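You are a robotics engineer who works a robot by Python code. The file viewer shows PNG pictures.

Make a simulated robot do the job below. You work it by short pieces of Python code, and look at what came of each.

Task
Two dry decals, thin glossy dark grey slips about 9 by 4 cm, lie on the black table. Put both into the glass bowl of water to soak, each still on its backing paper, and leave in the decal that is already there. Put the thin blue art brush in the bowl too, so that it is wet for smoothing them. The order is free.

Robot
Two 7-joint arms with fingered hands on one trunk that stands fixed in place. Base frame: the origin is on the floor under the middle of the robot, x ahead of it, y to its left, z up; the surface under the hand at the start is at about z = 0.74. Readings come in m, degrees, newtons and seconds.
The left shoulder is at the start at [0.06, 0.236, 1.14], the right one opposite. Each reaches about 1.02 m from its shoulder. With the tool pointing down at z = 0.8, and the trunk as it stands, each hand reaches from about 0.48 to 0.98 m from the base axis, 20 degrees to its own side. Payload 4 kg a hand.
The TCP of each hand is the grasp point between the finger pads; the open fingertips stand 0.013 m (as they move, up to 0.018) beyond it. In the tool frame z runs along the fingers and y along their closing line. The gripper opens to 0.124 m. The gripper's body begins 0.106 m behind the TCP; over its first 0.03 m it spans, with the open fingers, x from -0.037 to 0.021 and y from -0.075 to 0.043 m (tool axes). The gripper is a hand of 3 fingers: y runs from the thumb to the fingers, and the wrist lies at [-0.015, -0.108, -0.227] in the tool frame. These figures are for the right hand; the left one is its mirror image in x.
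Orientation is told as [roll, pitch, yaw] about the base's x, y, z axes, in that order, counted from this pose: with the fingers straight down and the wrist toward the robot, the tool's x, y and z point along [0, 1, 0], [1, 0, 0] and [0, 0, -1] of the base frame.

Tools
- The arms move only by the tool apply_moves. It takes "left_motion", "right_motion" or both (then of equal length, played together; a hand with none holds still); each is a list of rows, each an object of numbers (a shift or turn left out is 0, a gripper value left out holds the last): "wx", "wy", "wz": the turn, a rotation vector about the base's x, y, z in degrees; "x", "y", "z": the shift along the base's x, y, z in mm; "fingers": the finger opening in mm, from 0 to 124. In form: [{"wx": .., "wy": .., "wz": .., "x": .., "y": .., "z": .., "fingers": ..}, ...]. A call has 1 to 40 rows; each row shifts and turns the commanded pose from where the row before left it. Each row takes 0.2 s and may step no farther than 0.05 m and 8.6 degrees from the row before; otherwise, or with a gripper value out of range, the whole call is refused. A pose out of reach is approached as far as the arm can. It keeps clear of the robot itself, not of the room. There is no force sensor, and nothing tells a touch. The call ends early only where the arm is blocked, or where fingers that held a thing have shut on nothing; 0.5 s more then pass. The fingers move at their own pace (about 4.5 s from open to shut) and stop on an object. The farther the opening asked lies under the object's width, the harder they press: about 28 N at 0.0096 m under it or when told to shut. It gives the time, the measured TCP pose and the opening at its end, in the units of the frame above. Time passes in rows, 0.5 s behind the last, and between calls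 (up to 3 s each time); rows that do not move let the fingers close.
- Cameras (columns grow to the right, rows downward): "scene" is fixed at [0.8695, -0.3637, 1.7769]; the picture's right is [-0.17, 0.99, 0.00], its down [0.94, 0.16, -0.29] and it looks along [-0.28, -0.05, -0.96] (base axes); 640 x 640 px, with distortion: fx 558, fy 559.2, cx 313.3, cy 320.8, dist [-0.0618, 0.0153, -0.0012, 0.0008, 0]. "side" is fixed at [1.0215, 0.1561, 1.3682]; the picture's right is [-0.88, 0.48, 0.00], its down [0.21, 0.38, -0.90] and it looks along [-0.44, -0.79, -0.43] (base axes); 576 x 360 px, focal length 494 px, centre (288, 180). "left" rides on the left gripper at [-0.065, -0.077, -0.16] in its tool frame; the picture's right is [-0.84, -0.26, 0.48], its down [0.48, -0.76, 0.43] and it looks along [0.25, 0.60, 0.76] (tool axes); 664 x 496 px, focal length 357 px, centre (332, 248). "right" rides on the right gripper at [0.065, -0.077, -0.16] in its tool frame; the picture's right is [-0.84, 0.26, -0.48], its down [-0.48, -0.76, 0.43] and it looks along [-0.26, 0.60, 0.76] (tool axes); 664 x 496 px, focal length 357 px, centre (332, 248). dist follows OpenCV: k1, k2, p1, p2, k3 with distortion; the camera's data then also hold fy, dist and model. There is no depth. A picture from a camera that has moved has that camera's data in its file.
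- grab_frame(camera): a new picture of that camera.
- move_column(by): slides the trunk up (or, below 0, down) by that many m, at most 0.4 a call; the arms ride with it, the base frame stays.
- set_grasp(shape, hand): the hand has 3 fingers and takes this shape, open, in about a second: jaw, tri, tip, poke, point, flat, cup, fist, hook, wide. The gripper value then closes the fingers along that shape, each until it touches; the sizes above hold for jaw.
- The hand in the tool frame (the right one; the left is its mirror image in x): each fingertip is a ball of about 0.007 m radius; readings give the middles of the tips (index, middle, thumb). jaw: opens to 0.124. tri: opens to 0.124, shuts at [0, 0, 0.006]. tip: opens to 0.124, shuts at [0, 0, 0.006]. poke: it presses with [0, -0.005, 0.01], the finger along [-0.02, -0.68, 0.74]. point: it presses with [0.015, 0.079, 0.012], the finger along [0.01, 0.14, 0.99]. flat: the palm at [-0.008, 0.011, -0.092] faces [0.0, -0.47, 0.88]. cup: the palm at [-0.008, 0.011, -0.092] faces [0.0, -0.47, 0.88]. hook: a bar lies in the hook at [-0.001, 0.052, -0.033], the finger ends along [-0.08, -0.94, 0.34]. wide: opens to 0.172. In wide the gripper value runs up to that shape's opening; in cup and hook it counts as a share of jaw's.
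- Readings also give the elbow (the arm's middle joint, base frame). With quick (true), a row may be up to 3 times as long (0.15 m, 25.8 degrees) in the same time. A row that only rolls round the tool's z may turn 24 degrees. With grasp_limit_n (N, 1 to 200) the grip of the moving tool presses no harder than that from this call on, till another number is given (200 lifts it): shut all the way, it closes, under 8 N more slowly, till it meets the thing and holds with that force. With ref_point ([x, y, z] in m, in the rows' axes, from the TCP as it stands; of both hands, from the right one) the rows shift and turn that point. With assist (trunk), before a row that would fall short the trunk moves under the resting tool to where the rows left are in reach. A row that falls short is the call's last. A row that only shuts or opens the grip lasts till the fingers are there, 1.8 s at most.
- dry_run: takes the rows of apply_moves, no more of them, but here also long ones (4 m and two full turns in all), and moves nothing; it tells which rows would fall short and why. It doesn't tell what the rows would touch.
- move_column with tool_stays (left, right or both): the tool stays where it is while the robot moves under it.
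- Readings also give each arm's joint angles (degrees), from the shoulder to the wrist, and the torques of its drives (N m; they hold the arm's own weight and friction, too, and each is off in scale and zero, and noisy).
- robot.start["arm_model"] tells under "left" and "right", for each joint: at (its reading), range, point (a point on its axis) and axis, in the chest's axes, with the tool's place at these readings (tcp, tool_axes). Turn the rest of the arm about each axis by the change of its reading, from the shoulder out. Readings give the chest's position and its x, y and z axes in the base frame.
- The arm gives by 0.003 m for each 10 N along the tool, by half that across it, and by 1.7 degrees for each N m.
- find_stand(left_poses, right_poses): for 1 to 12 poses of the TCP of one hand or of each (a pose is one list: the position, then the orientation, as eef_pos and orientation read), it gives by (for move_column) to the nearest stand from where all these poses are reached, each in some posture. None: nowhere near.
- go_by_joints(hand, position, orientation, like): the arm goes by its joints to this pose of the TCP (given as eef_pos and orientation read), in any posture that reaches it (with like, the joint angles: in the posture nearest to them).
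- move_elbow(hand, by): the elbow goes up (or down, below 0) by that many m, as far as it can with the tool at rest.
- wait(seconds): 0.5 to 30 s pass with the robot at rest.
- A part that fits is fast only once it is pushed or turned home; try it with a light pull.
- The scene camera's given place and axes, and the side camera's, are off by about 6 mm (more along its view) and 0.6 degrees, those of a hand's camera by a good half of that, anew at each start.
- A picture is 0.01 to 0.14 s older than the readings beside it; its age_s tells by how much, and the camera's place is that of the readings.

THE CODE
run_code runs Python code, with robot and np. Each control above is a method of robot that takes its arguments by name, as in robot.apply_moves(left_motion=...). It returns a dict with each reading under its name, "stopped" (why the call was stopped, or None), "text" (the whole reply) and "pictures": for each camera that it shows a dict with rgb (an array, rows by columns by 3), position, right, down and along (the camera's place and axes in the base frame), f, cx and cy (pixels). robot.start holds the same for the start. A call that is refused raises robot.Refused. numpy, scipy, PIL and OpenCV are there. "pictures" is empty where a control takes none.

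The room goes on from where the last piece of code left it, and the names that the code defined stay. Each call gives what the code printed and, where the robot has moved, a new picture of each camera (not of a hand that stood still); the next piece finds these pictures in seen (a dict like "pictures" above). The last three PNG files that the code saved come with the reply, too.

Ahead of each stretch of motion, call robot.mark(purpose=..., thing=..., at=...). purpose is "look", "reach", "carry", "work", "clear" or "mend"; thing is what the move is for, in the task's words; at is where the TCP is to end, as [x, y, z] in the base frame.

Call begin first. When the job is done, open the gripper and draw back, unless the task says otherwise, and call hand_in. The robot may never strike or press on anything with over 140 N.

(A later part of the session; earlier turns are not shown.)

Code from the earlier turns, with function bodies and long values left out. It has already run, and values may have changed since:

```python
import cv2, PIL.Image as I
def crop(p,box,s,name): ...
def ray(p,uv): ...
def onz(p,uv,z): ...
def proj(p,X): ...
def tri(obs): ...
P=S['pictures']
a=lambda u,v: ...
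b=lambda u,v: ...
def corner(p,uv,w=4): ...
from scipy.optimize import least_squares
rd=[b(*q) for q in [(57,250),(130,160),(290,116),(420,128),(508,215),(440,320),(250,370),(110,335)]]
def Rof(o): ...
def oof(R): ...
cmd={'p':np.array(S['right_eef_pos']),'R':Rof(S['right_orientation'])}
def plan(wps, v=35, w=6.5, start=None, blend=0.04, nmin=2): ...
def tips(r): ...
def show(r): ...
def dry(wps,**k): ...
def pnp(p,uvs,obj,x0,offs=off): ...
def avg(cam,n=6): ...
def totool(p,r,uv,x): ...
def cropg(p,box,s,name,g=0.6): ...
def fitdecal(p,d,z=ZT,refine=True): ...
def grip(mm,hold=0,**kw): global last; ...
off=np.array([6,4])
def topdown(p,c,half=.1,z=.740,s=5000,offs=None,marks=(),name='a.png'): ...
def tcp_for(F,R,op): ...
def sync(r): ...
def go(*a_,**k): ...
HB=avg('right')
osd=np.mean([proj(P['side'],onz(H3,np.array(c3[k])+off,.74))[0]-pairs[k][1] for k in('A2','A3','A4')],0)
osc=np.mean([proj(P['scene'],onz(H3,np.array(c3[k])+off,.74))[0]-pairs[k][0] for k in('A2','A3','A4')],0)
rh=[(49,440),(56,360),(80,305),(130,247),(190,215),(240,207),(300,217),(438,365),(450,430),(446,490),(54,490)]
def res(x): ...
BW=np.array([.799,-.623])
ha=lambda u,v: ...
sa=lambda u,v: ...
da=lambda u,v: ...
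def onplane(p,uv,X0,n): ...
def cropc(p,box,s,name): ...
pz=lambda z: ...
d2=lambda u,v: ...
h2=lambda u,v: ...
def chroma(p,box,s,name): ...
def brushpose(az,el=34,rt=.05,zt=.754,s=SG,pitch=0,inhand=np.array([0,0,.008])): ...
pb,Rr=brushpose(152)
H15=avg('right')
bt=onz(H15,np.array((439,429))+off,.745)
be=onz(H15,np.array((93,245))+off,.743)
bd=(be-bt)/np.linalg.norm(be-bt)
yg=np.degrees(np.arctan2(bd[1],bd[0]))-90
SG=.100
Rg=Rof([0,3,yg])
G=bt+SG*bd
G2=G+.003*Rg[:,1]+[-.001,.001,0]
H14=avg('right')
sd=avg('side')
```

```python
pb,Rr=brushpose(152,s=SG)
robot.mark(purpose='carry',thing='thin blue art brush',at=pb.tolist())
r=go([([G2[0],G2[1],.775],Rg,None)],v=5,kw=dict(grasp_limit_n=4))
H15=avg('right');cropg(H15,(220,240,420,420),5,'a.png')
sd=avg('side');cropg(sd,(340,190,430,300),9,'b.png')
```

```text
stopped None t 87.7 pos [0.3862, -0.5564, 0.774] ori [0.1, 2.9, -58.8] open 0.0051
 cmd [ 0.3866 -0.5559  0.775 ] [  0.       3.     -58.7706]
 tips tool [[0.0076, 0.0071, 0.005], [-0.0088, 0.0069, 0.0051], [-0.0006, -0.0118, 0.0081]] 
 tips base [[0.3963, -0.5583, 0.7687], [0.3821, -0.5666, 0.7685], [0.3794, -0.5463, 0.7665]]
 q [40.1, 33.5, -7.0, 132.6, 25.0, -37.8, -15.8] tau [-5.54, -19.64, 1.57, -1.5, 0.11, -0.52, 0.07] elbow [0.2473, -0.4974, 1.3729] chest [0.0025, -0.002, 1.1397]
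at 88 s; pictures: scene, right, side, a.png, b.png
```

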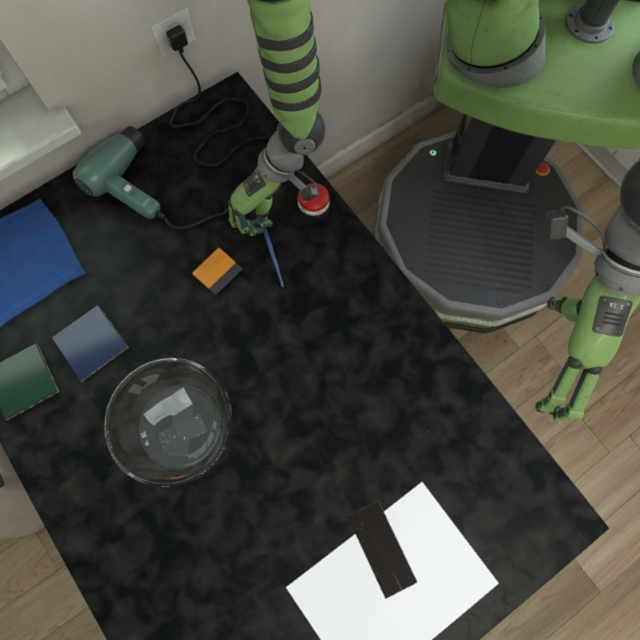

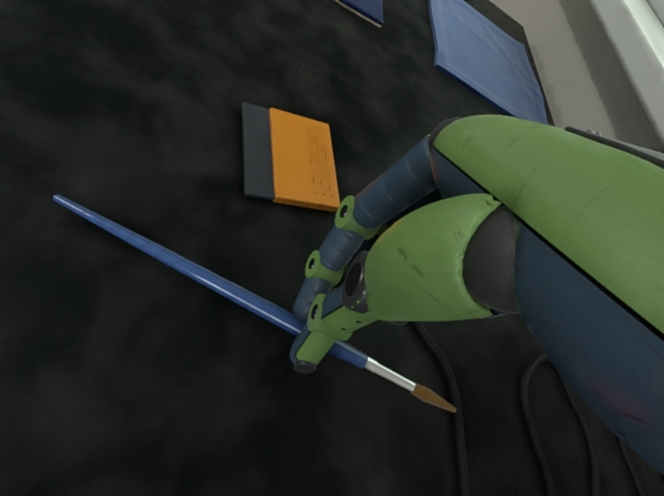

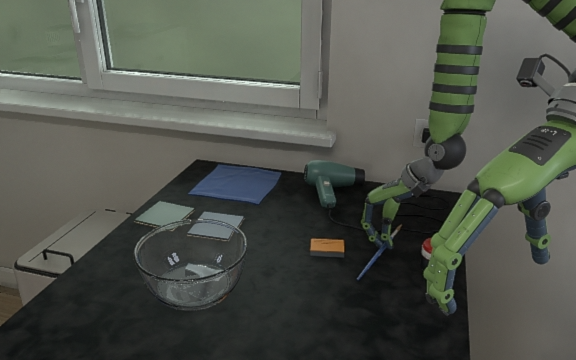

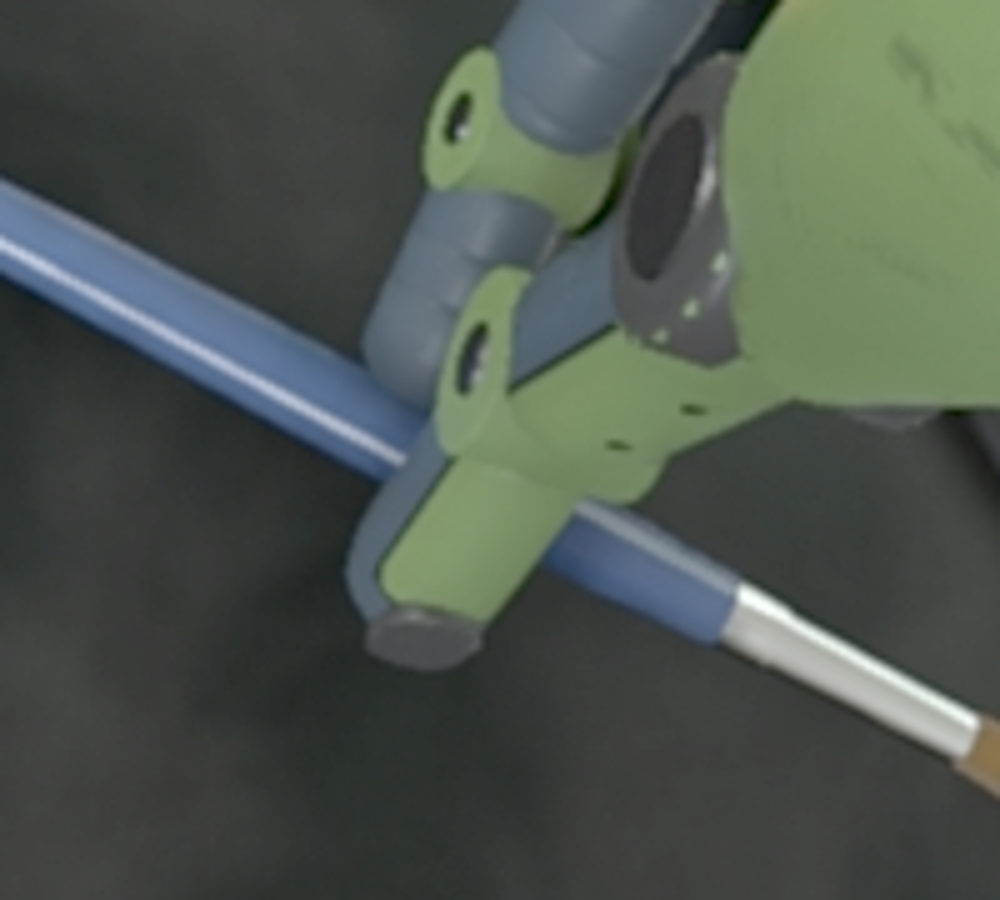

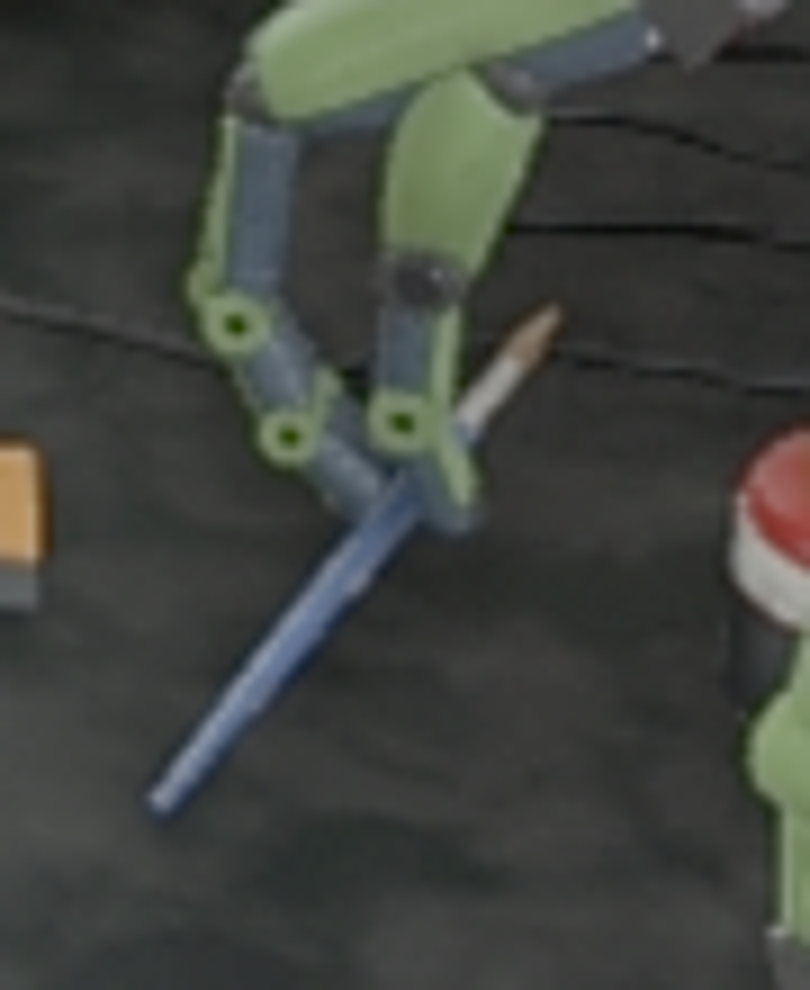

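```python
def inhand(r,X): return Rof(r['right_orientation']).T@(X-r['right_eef_pos'])
d3=lambda u,v:np.array((340+u/9-.5,190+v/9-.5))+osd
T,e1=tri([(H15,np.array((457,411))+off),(sd,d3(560,305))]);E,e2=tri([(H15,np.array((53,197))+off),(sd,d3(155,812))])
print(T,E,e1,e2,inhand(r,T),inhand(r,E),np.linalg.norm(T-E))
pb,Rr=brushpose(153,el=35,s=SG,inhand=np.array([0,-.002,.008]))
w=[([.42,-.56,.84],Rof([0,3,-63]),None),([.62,-.595,.925],Rof([14,1,-90]),None),(np.r_[pb[:2]+[-.02,.01],.945],Rof([33,0,-115]),None),(pb+[0,0,.035],Rr,None)]
tx=robot.dry_run(right_motion=plan(w+[(pb,Rr,None)],v=28,w=5))['text'];print(tx)
if tx.startswith('every row'):
    r=go(w,v=28,w=5)
    H16=avg('right');sd=avg('side');sc=avg('scene')
    cropg(sd,(100,160,280,320),6,'b.png');cropg(sc,(80,345,245,520),6,'c.png')
```

```text
[ 0.2963 -0.6004  0.7688] [ 0.508  -0.4871  0.7566] [np.float64(0.0016550030465411838), np.float64(0.001655003046541272)] [np.float64(0.0008071548642311363), np.float64(0.000807154864231011)] [-0.0997 -0.0086  0.0055] [0.14   0.0047 0.0174] 0.24039798757417807
every row is in reach
right fingertips at the last pose, as now bent (base frame): [[0.828, -0.648, 0.818], [0.816, -0.642, 0.808], [0.832, -0.629, 0.81]]
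stopped None t 92.7 pos [0.8227, -0.6373, 0.8507] ori [35.1, 0.0, -117.2] open 0.0047
 cmd [ 0.8224 -0.6372  0.8529] [  35.    0. -117.]
 tips tool [[0.0076, 0.0071, 0.005], [-0.0088, 0.0069, 0.0051], [-0.0006, -0.0118, 0.0081]] 
 tips base [[0.8275, -0.6478, 0.851], [0.8158, -0.6415, 0.8415], [0.8318, -0.6287, 0.8437]]
 q [17.5, 67.8, -8.6, 49.5, 105.5, -51.8, -25.9] tau [-10.35, -28.74, 0.92, -7.84, -0.63, -0.11, 0.12] elbow [0.4209, -0.3887, 1.2034] chest [0.0035, -0.0022, 1.1392]
at 93 s; pictures: scene, right, side, b.png, c.png
```

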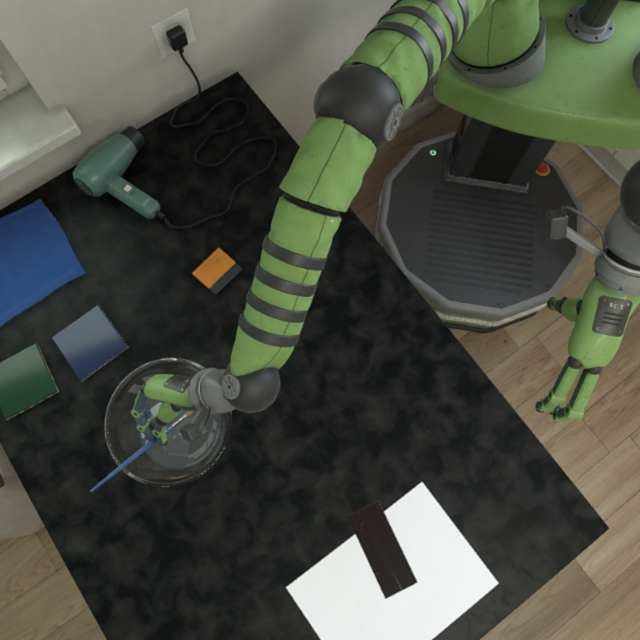

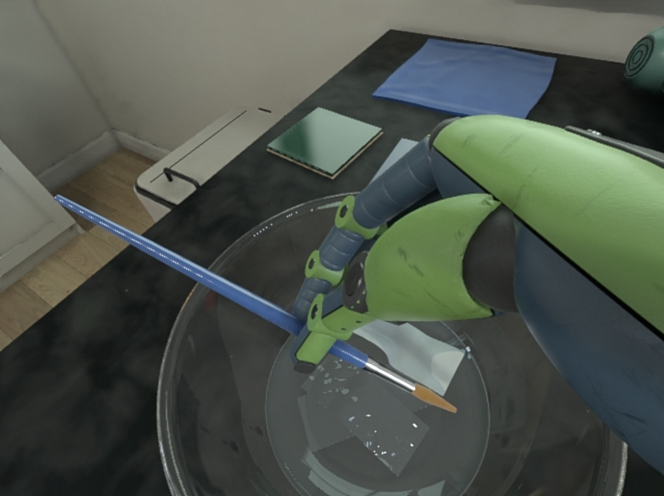

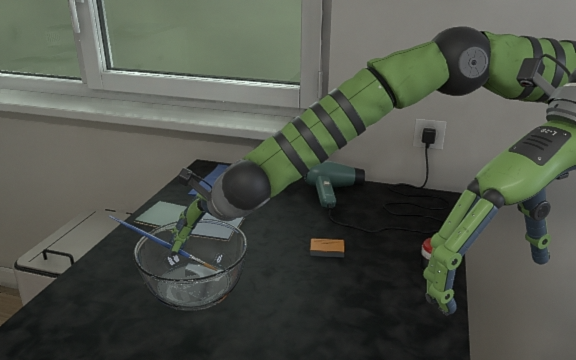

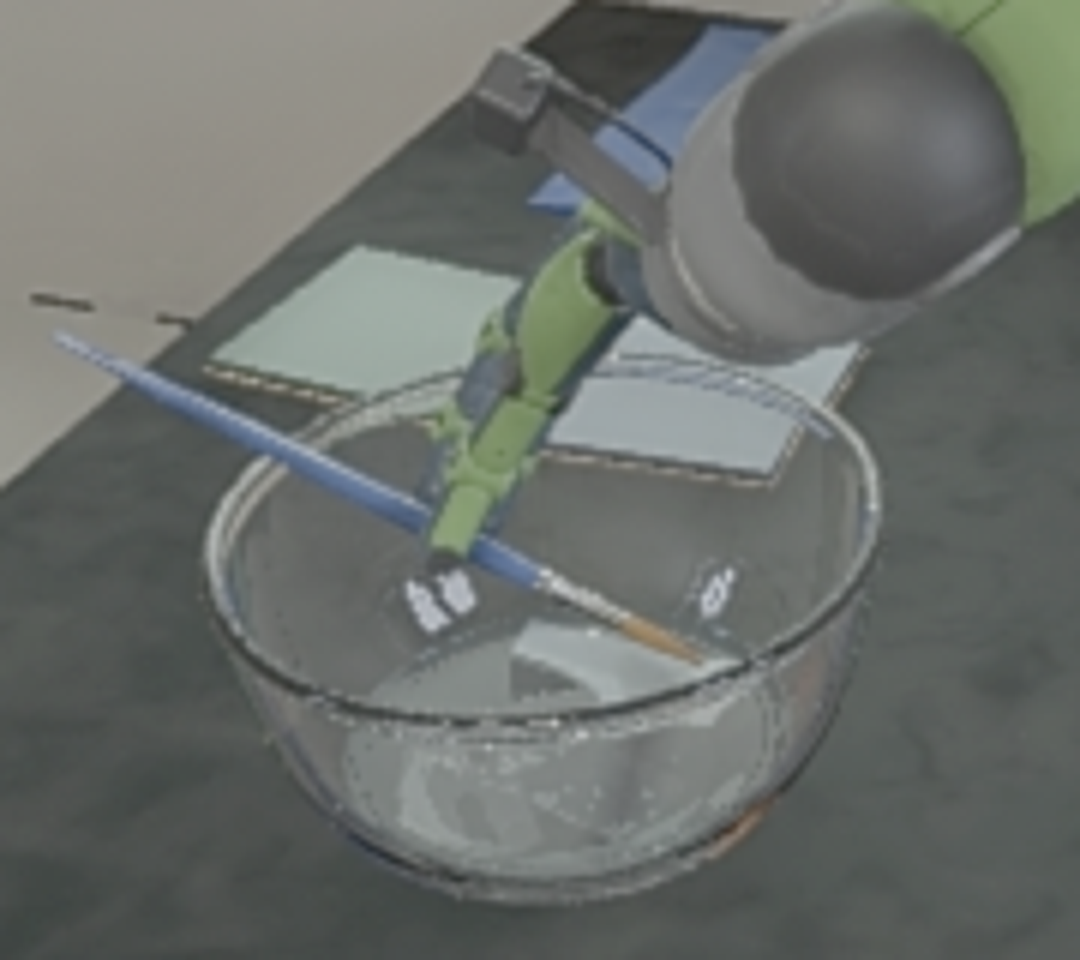

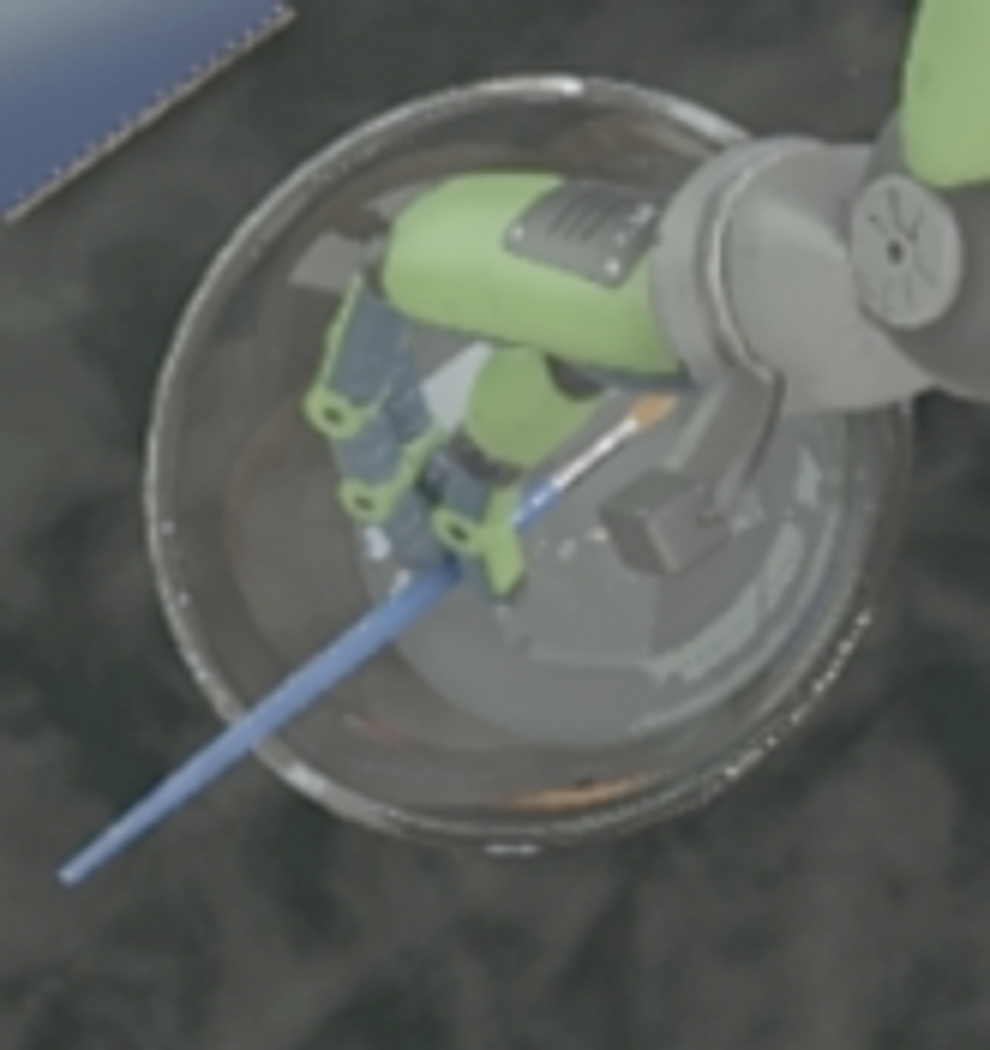

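```python
d4=lambda u,v:np.array((100+u/6-.5,160+v/6-.5))+osd
s4=lambda u,v:np.array((80+u/6-.5,345+v/6-.5))+osc
T,e1=tri([(H16,np.array((457,410))+off),(sd,d4(706,662))]);E,e2=tri([(H16,np.array((55,198))+off),(sd,d4(55,336)),(sc,s4(62,882))])
print(T,E,e1,e2,inhand(r,T),inhand(r,E),np.linalg.norm(T-E))
ax=(E-T)/np.linalg.norm(E-T);print('el',np.degrees(np.arcsin(ax[2])),'az',np.degrees(np.arctan2(-ax[1],-ax[0])),'tip rel',T[:2]-BW)
rh2=[(157,410),(166,350),(190,295),(240,240),(290,208),(340,194),(165,470),(627,450),(622,490)]
def res(x):
    f=lambda p,q,o:np.linalg.norm(onz(p,np.array(q)+o,x[2])[:2]-x[:2])-x[3]
    return [f(H16,q,off) for q in rh2]+[f(P['side'],q,osd) for q in rd]+[f(HB,q,off) for q in rh]
o=least_squares(res,[.8,-.63,.84,.11]);print(o.x,o.fun)
for s_ in np.arange(.16,.21,.01):
    X=T+s_*ax;print(s_,np.linalg.norm(X[:2]-BW),X[2])
topdown(H16,BW,z=.755,marks=[T,BW])
```

```text
[ 0.7611 -0.5927  0.8024] [ 0.928  -0.6959  0.9175] [np.float64(0.0012121451282097603), np.float64(0.0012121451282097048)] [np.float64(0.0014059850394662074), np.float64(0.0018419147991516039), np.float64(0.0009286256046109473)] [-0.0893 -0.0115 -0.0037] [0.137  0.004  0.0146] 0.22753040214572828
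el 30.39323586942555 az 148.2720579814394 tip rel [-0.0379  0.0303]
[ 0.7991 -0.6232  0.8499  0.1076] [-0.     -0.0001 -0.0001 -0.0008  0.0015  0.0016 -0.0005 -0.0004 -0.0007
 -0.002   0.0009 -0.0014 -0.0015 -0.0036  0.001   0.0016 -0.0025  0.0009
  0.0013  0.0008  0.0001 -0.0003 -0.0003 -0.0002  0.0018  0.0012  0.0003
  0.0014]
0.16 0.09002309464013304 0.8833731499328294
0.17 0.09863241289357372 0.8884324692866274
0.18000000000000002 0.10724436933090252 0.8934917886404254
0.19000000000000003 0.11585837565109491 0.8985511079942233
0.20000000000000004 0.1244740062791826 0.9036104273480213
at 93 s; pictures: a.png
```

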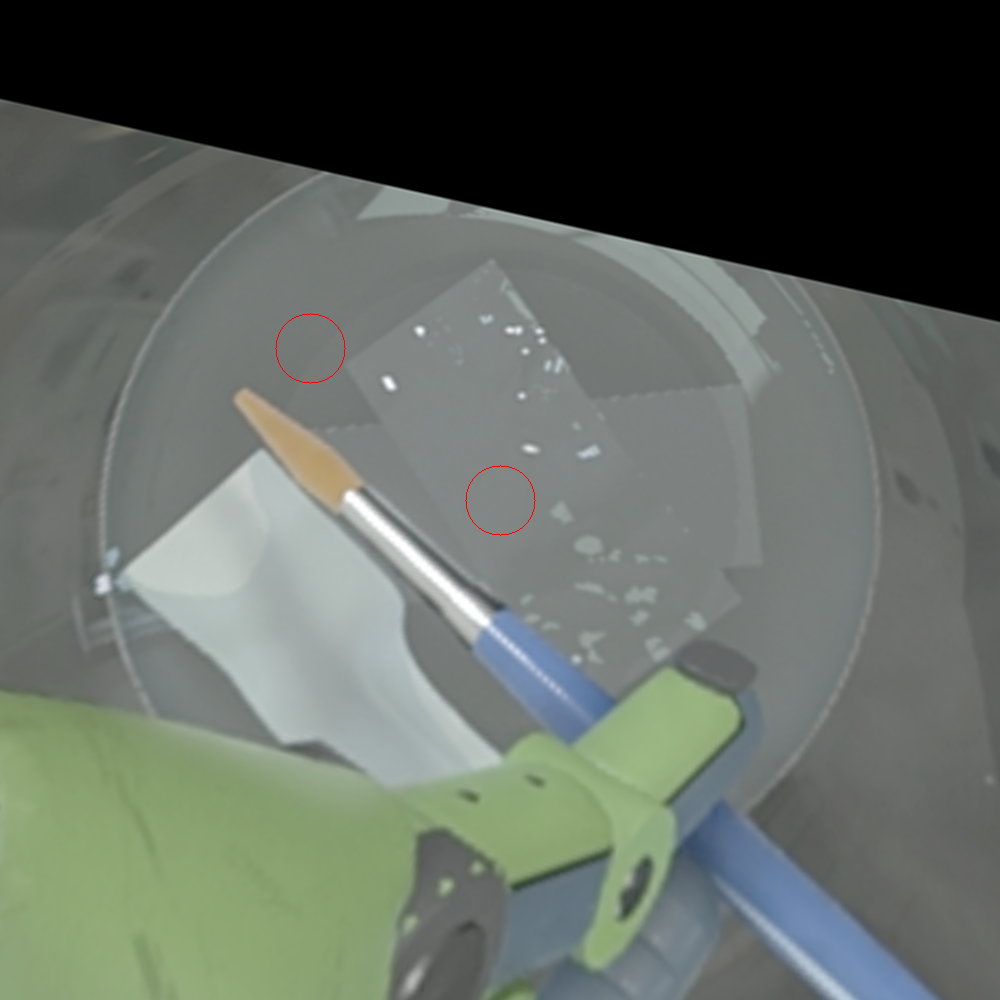

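```python
Th=np.array([-.096,-.0095,.002]);Eh=np.array([.138,.004,.016])
Rr=Rof([37.2,0,-117]);ax=Rr@(Eh-Th);ax/=np.linalg.norm(ax)
u=np.r_[ax[:2]/np.linalg.norm(ax[:2]),0]
Tt=np.r_[BW,.753]-.052*u
pb=Tt-Rr@Th
print(pb,np.degrees(np.arcsin(ax[2])),'at rim z',Tt[2]+(.052+.101)*ax[2]/np.linalg.norm(ax[:2]))
robot.mark(purpose='carry',thing='thin blue art brush',at=pb.tolist())
r=go([(pb+[0,0,.0005],Rr,None)],v=8)
H17=avg('right');sd=avg('side');sc=avg('scene')
cropg(sd,(100,160,280,320),6,'b.png');cropg(H17,(130,200,530,496),3,'c.png')
```

```text
[ 0.8172 -0.6389  0.8126] 33.71276239126055 at rim z 0.8550875612536554
stopped None t 94.9 pos [0.8177, -0.6393, 0.8107] ori [36.9, -0.1, -117.2] open 0.0047
 cmd [ 0.8172 -0.6389  0.8131] [  37.2    0.  -117. ]
 tips tool [[0.0076, 0.0071, 0.005], [-0.0088, 0.0069, 0.0051], [-0.0006, -0.0118, 0.0081]] 
 tips base [[0.8225, -0.6498, 0.8113], [0.811, -0.6436, 0.8013], [0.827, -0.6308, 0.8038]]
 q [18.0, 71.0, -10.6, 50.1, 102.1, -49.0, -19.2] tau [-10.55, -28.79, 0.78, -7.72, -0.46, -0.35, 0.05] elbow [0.423, -0.3878, 1.182] chest [0.0034, -0.0022, 1.1392]
at 95 s; pictures: scene, right, side, b.png, c.png
```

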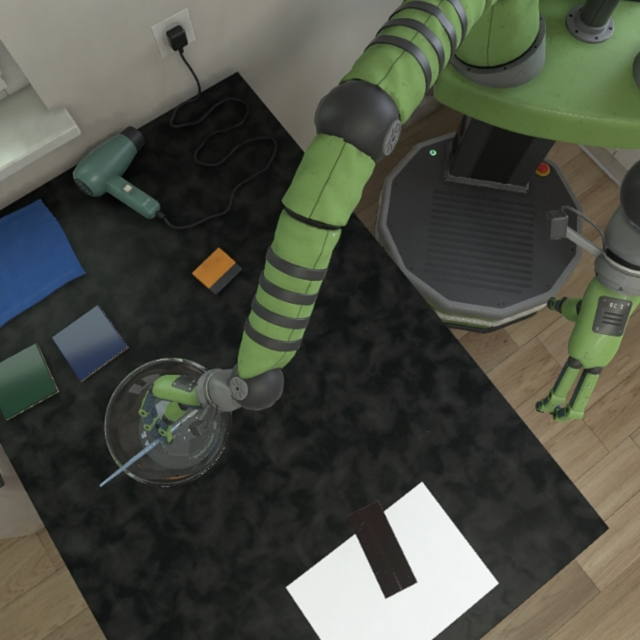

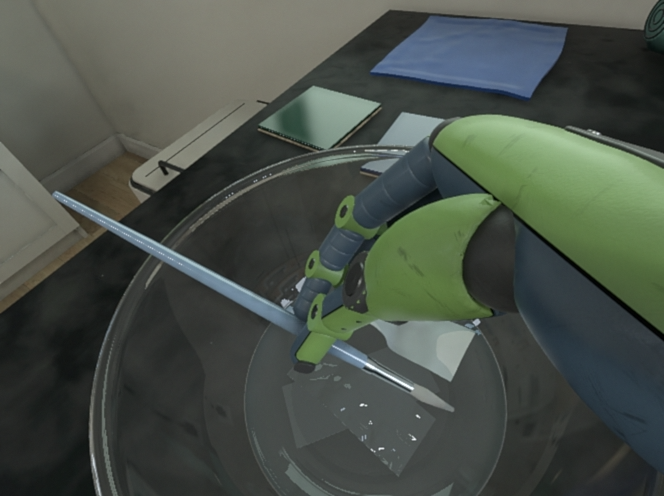

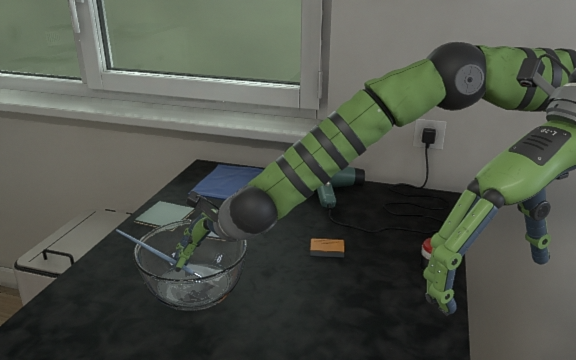

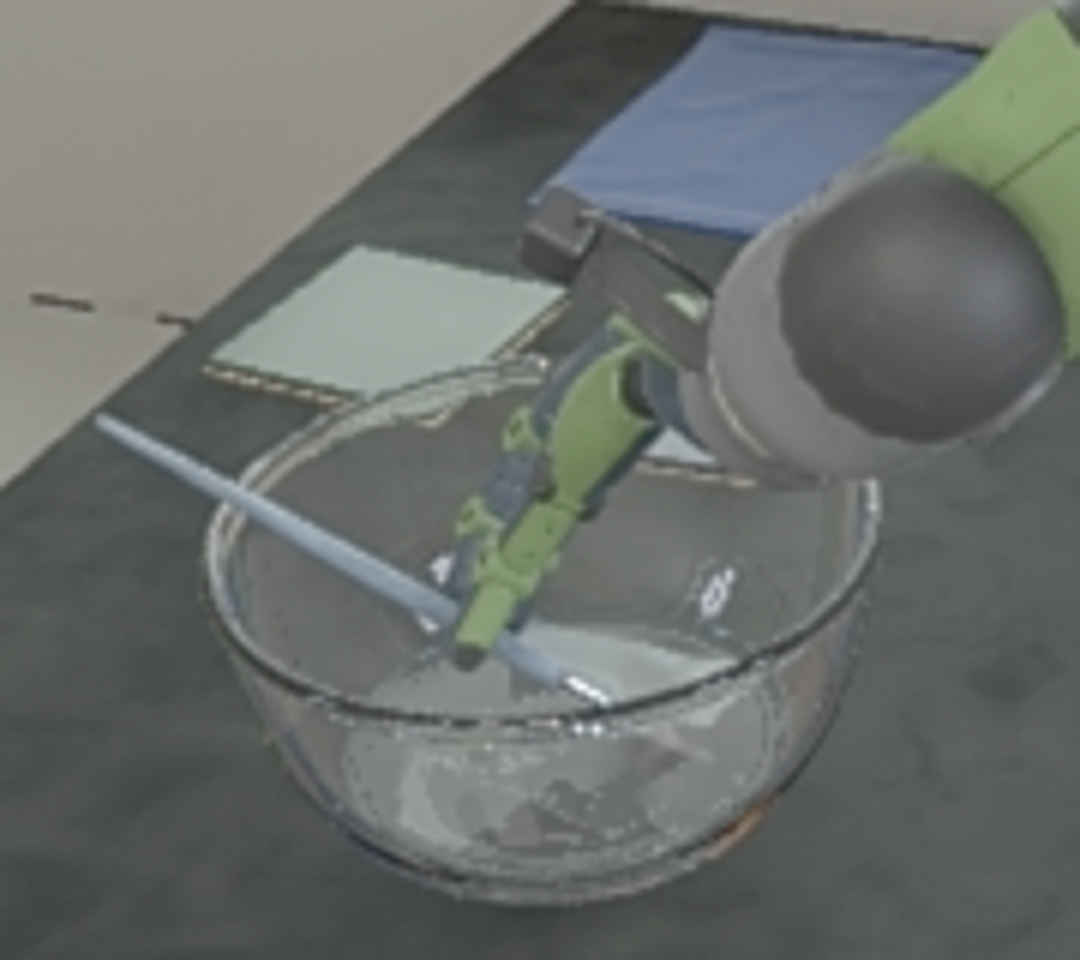

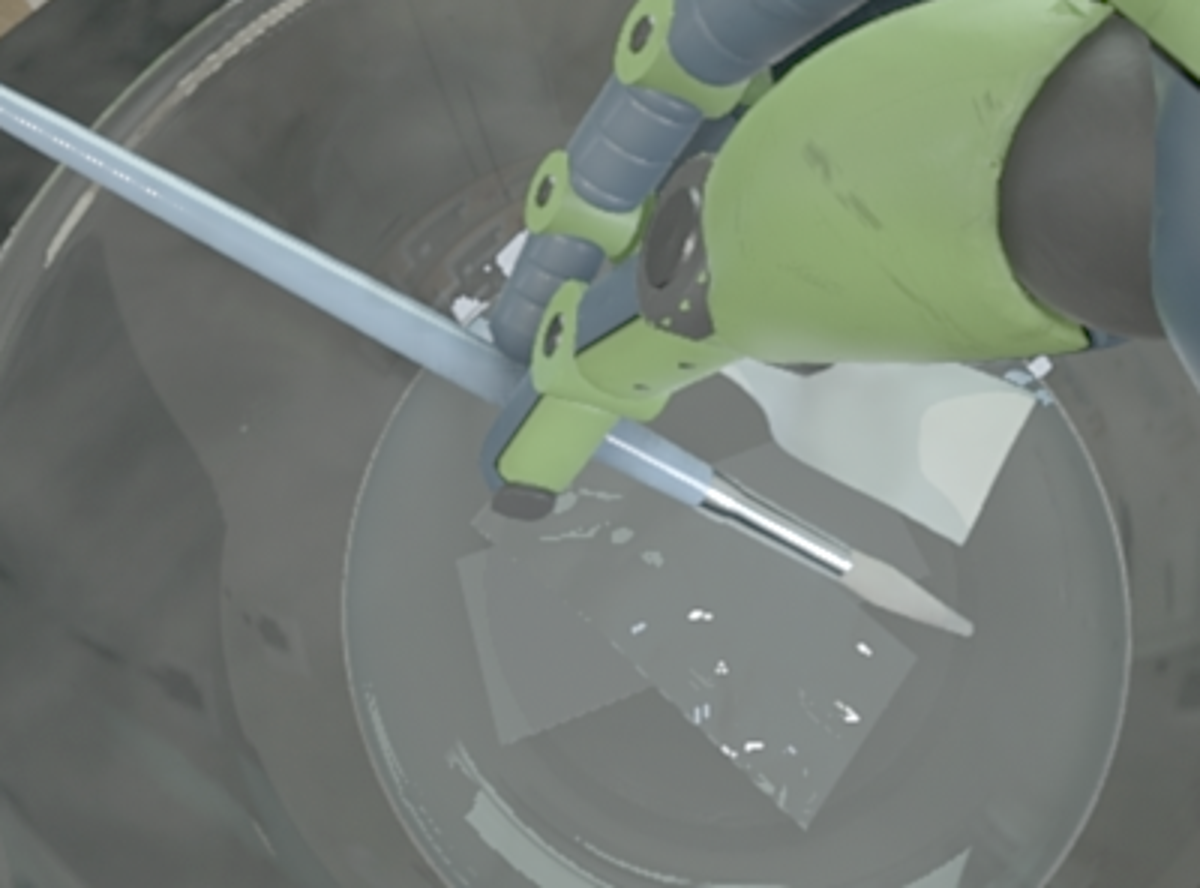

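```python
endp=np.array([.66,-.53,.99])
robot.mark(purpose='clear',thing='thin blue art brush',at=endp.tolist())
r=grip(32,hold=1)
p0=cmd['p'].copy()
w=[(p0-.035*Rr[:,2]+[0,0,.01],Rr,None),(p0+[-.04,.02,.12],Rr,50),(endp,Rof([15,0,-90]),70)]
r=go(w,v=28,w=5,blend=.025)
sd=avg('side',10);sc=avg('scene',10);H18=avg('right')
cropg(sd,(100,190,280,320),6,'b.png');cropg(sc,(80,345,245,520),6,'c.png')
dif=np.abs(sc['rgb'].astype(float)/sc['rgb'].mean()-P['scene']['rgb'].astype(float)/P['scene']['rgb'].mean()).mean(2)
I.fromarray(np.clip(dif*300,0,255).astype(np.uint8)).resize((960,960)).save('a.png')
```

```text
stopped None t 96.4 pos [0.8178, -0.6392, 0.8106] ori [36.9, -0.1, -117.2] open 0.0317
 cmd [ 0.8172 -0.6389  0.8131] [  37.2    0.  -117. ]
 tips tool [[0.0079, 0.0231, 0.0047], [-0.0077, 0.0231, 0.0049], [-0.0003, -0.024, 0.0089]] 
 tips base [[0.8154, -0.6639, 0.8116], [0.8044, -0.6583, 0.8021], [0.8333, -0.6202, 0.8033]]
 q [18.0, 71.0, -10.6, 50.1, 102.1, -49.0, -19.2] tau [-10.68, -29.2, 0.49, -7.48, -0.52, -0.28, 0.07] elbow [0.423, -0.3878, 1.182] chest [0.0034, -0.0022, 1.1392]
stopped None t 99.8 pos [0.6607, -0.5305, 0.9911] ori [15.2, -0.2, -90.1] open 0.0686
 cmd [ 0.66 -0.53  0.99] [ 15.   0. -90.]
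 tips tool [[0.0077, 0.0412, 0.005], [-0.0091, 0.0419, 0.0053], [0.0004, -0.0424, 0.0063]] 
 tips base [[0.6694, -0.5717, 0.9884], [0.6532, -0.5724, 0.9837], [0.6628, -0.4881, 0.985]]
 q [10.5, 29.7, -7.2, 98.9, 103.0, -46.2, -47.8] tau [-6.98, -20.65, 2.76, -6.77, -0.28, -0.14, 0.07] elbow [0.2879, -0.3896, 1.4311] chest [0.0034, -0.0009, 1.1392]
at 100 s; pictures: scene, right, side, b.png, c.png, a.png
```

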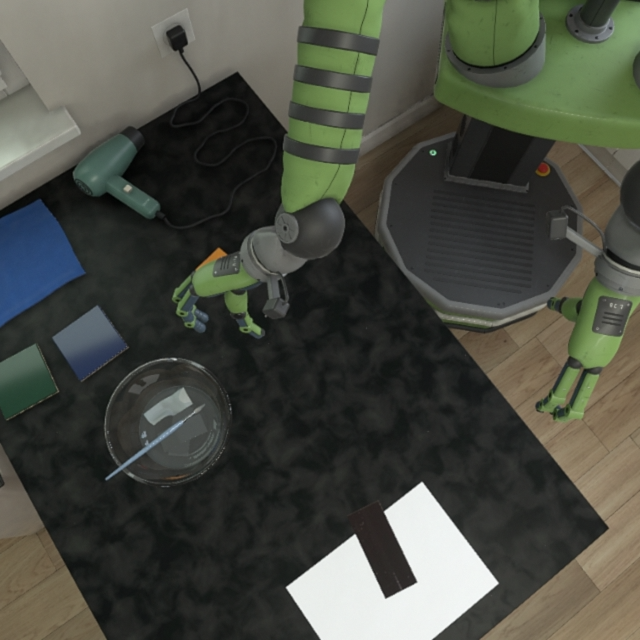

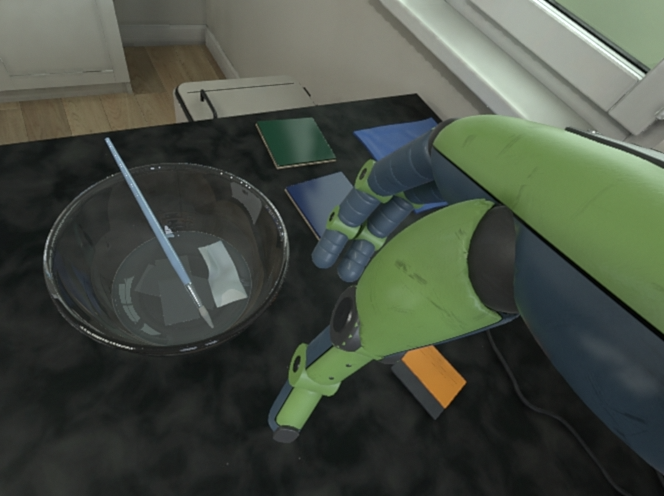

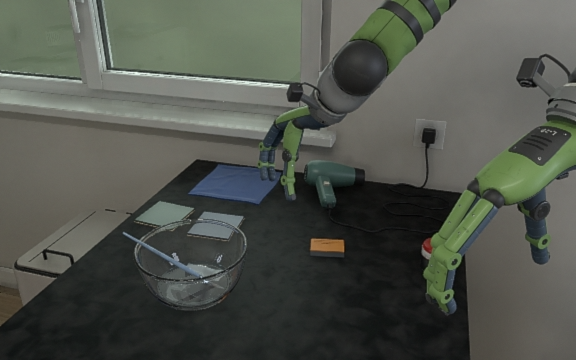

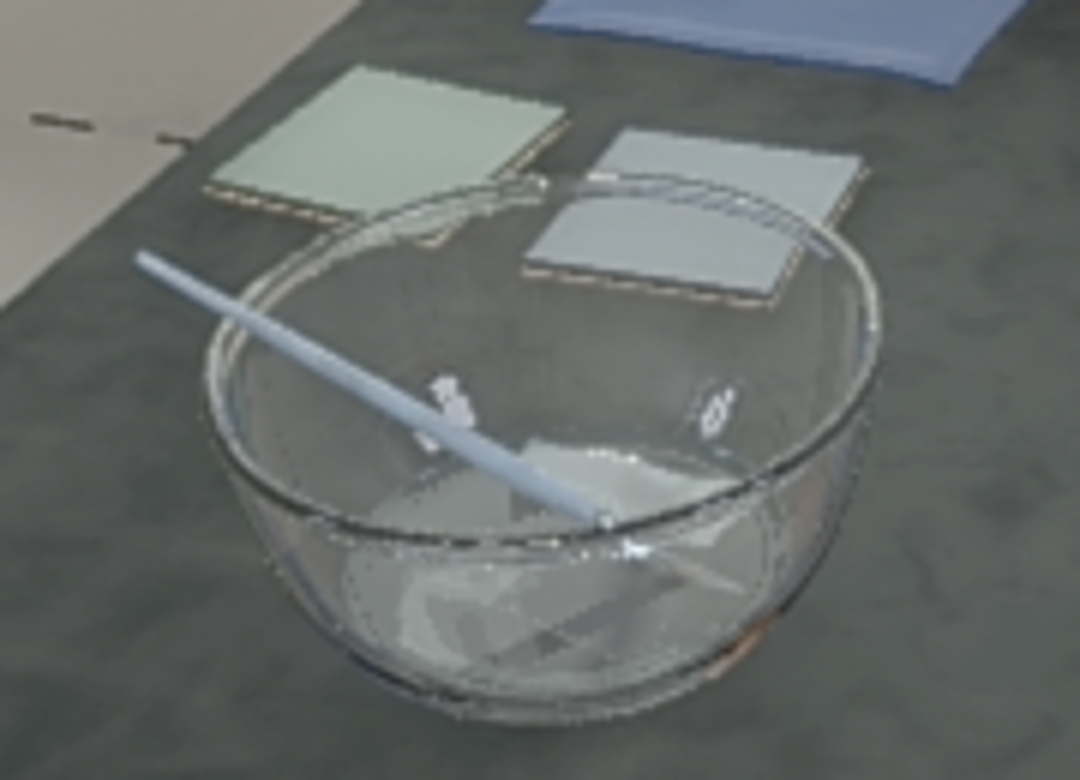

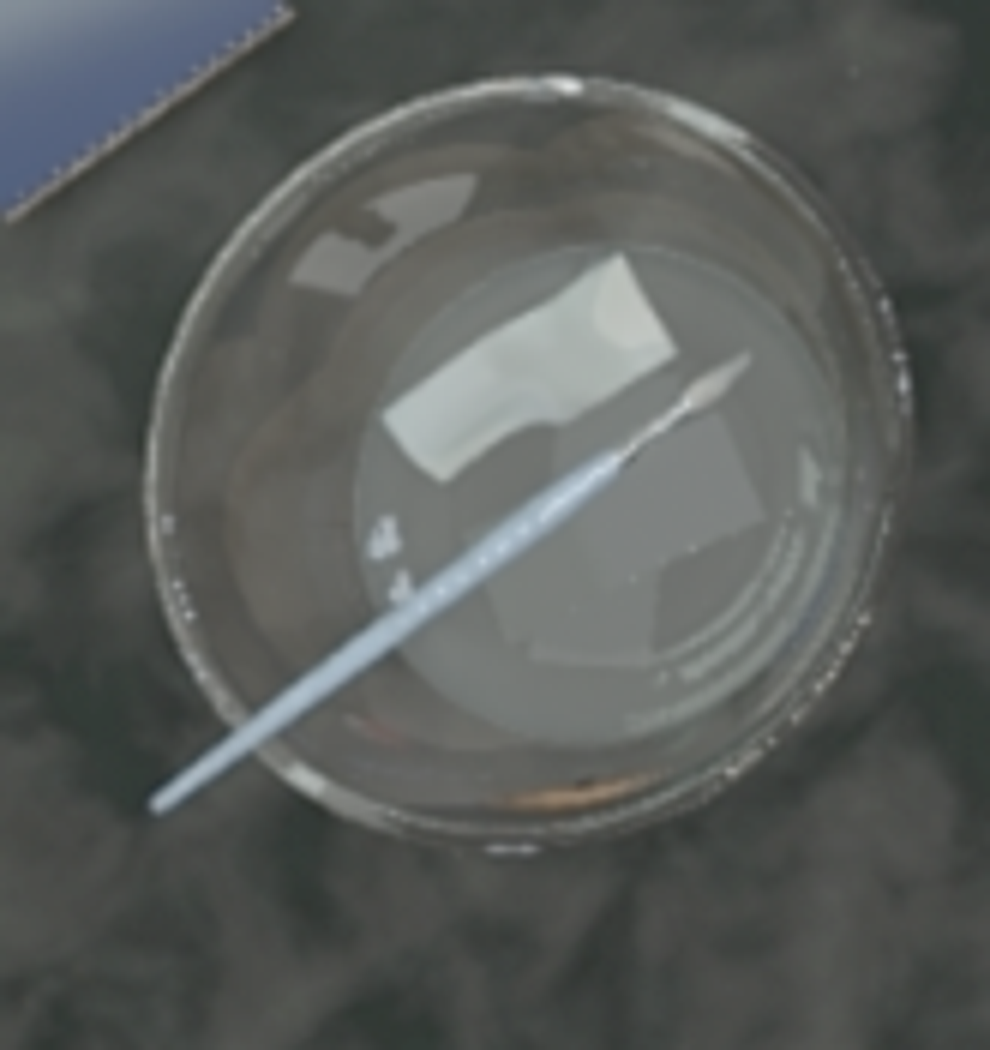

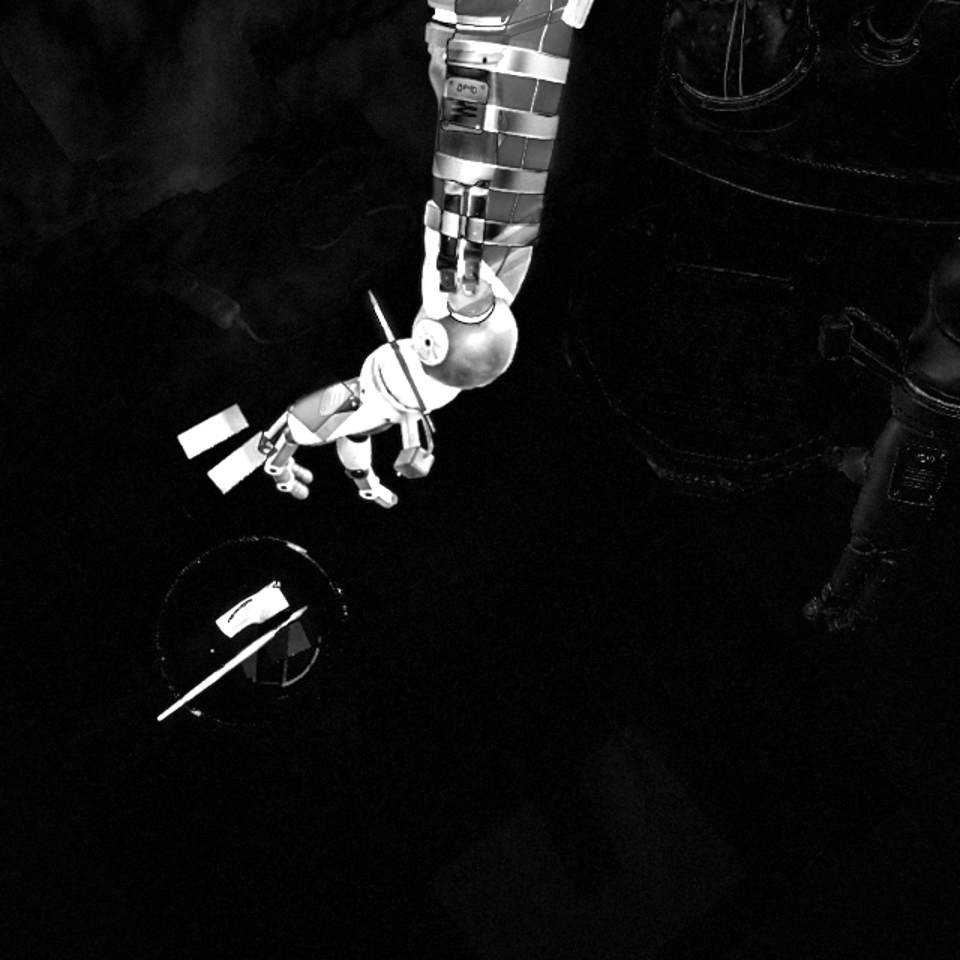

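```python
robot.wait(seconds=3)
H19=avg('right',10);sc2=avg('scene');sd2=avg('side')
cropg(H19,(35,125,300,365),4,'a.png');cropg(sc2,(80,345,245,520),6,'c.png')
print('tip',tri([(H19,np.array((213,328))+off),(sc2,s4(751,354)),(sd2,np.array((100+743/6-.5,190+590/6-.5))+osd)]))
print('change',np.abs(H19['rgb'][125:365,35:300].astype(float)-H18['rgb'][125:365,35:300]).mean(2).max())
```

```text
tip (array([ 0.7505, -0.5908,  0.7558]), [np.float64(0.0020899784829475107), np.float64(0.0012278760866950432), np.float64(0.0025691559789475125)])
change 161.33333333333334
at 103 s; pictures: scene, side, a.png, c.png
```

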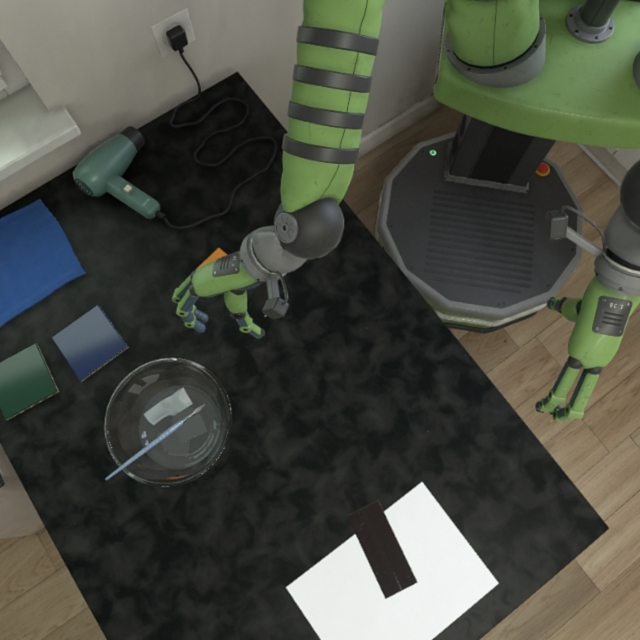

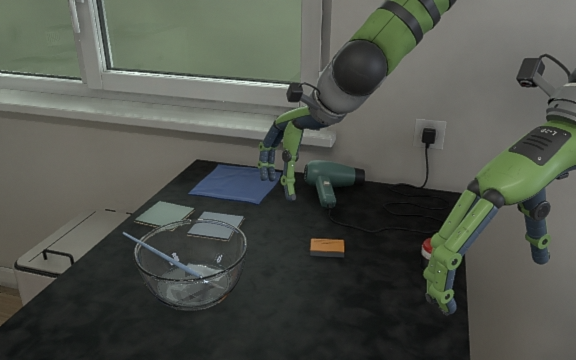

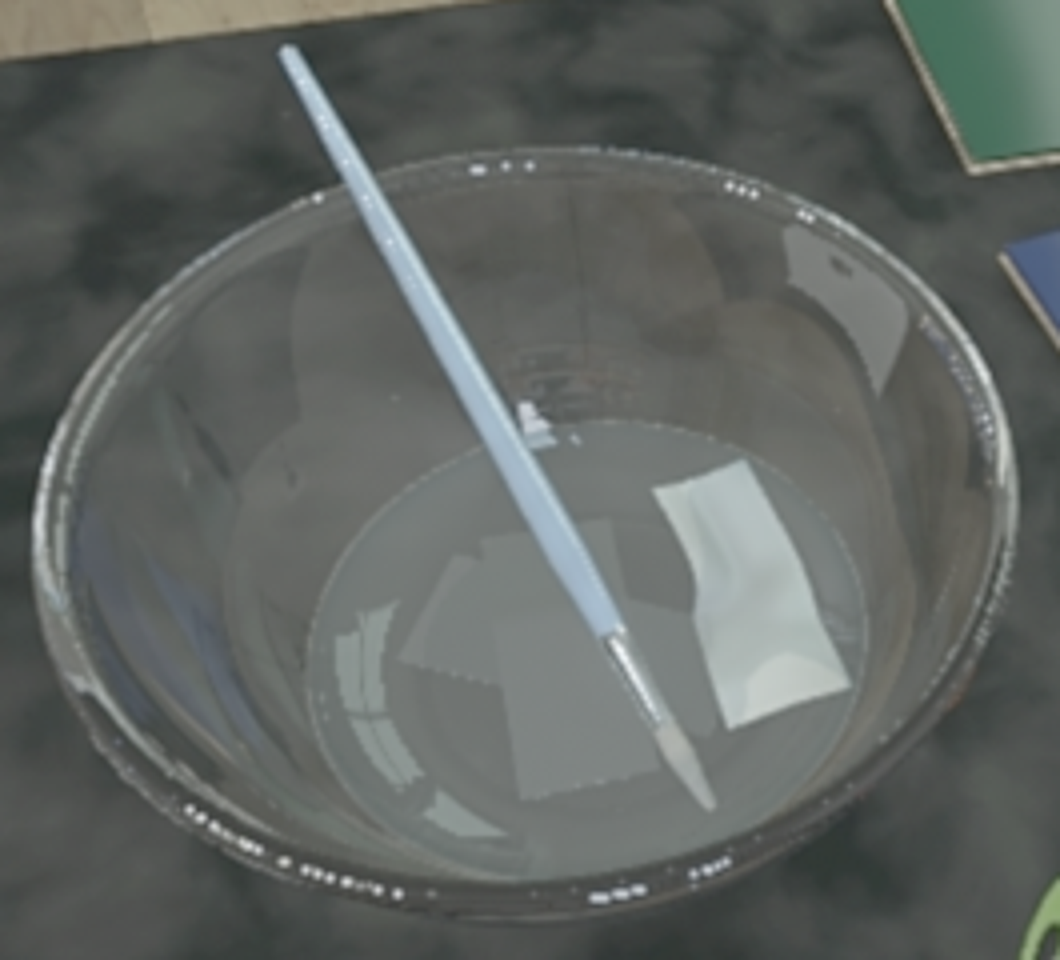

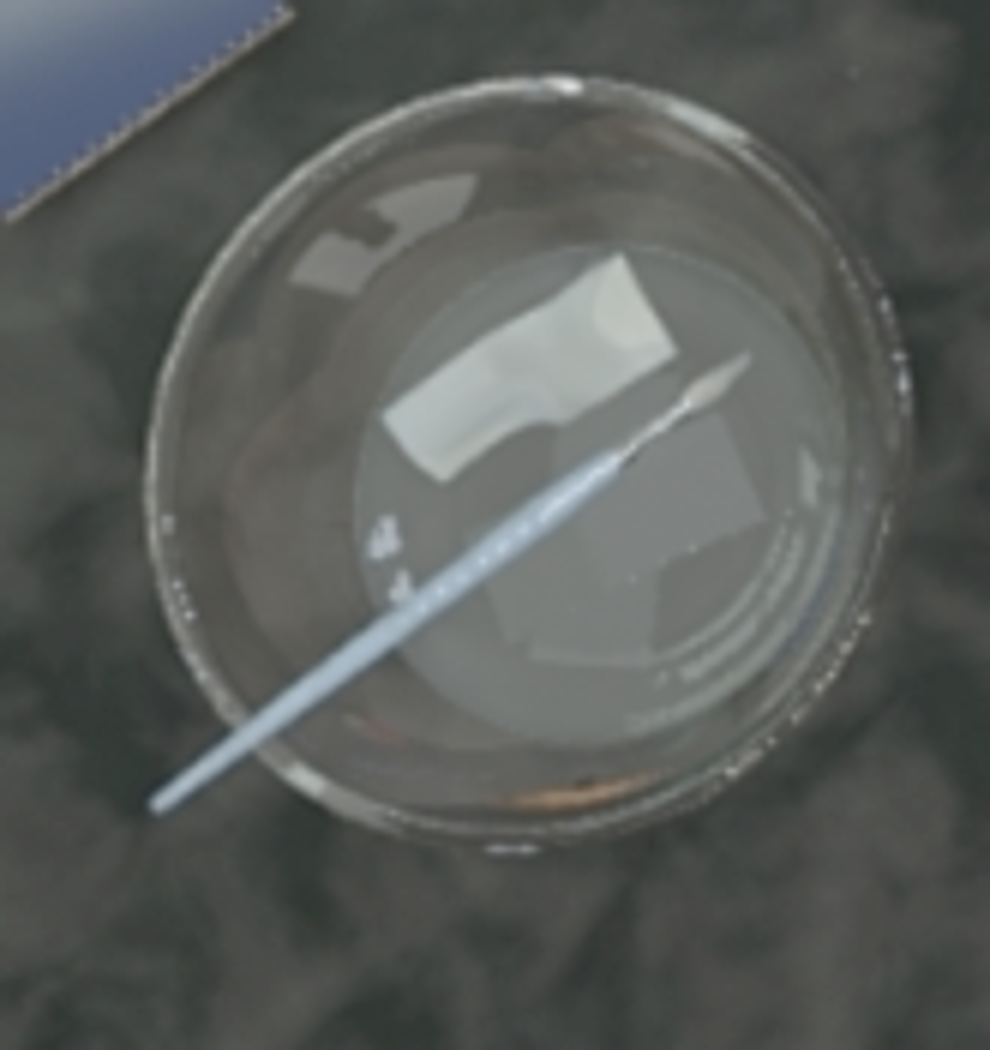

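Request:
hand_in()

```text
Handed in.
```

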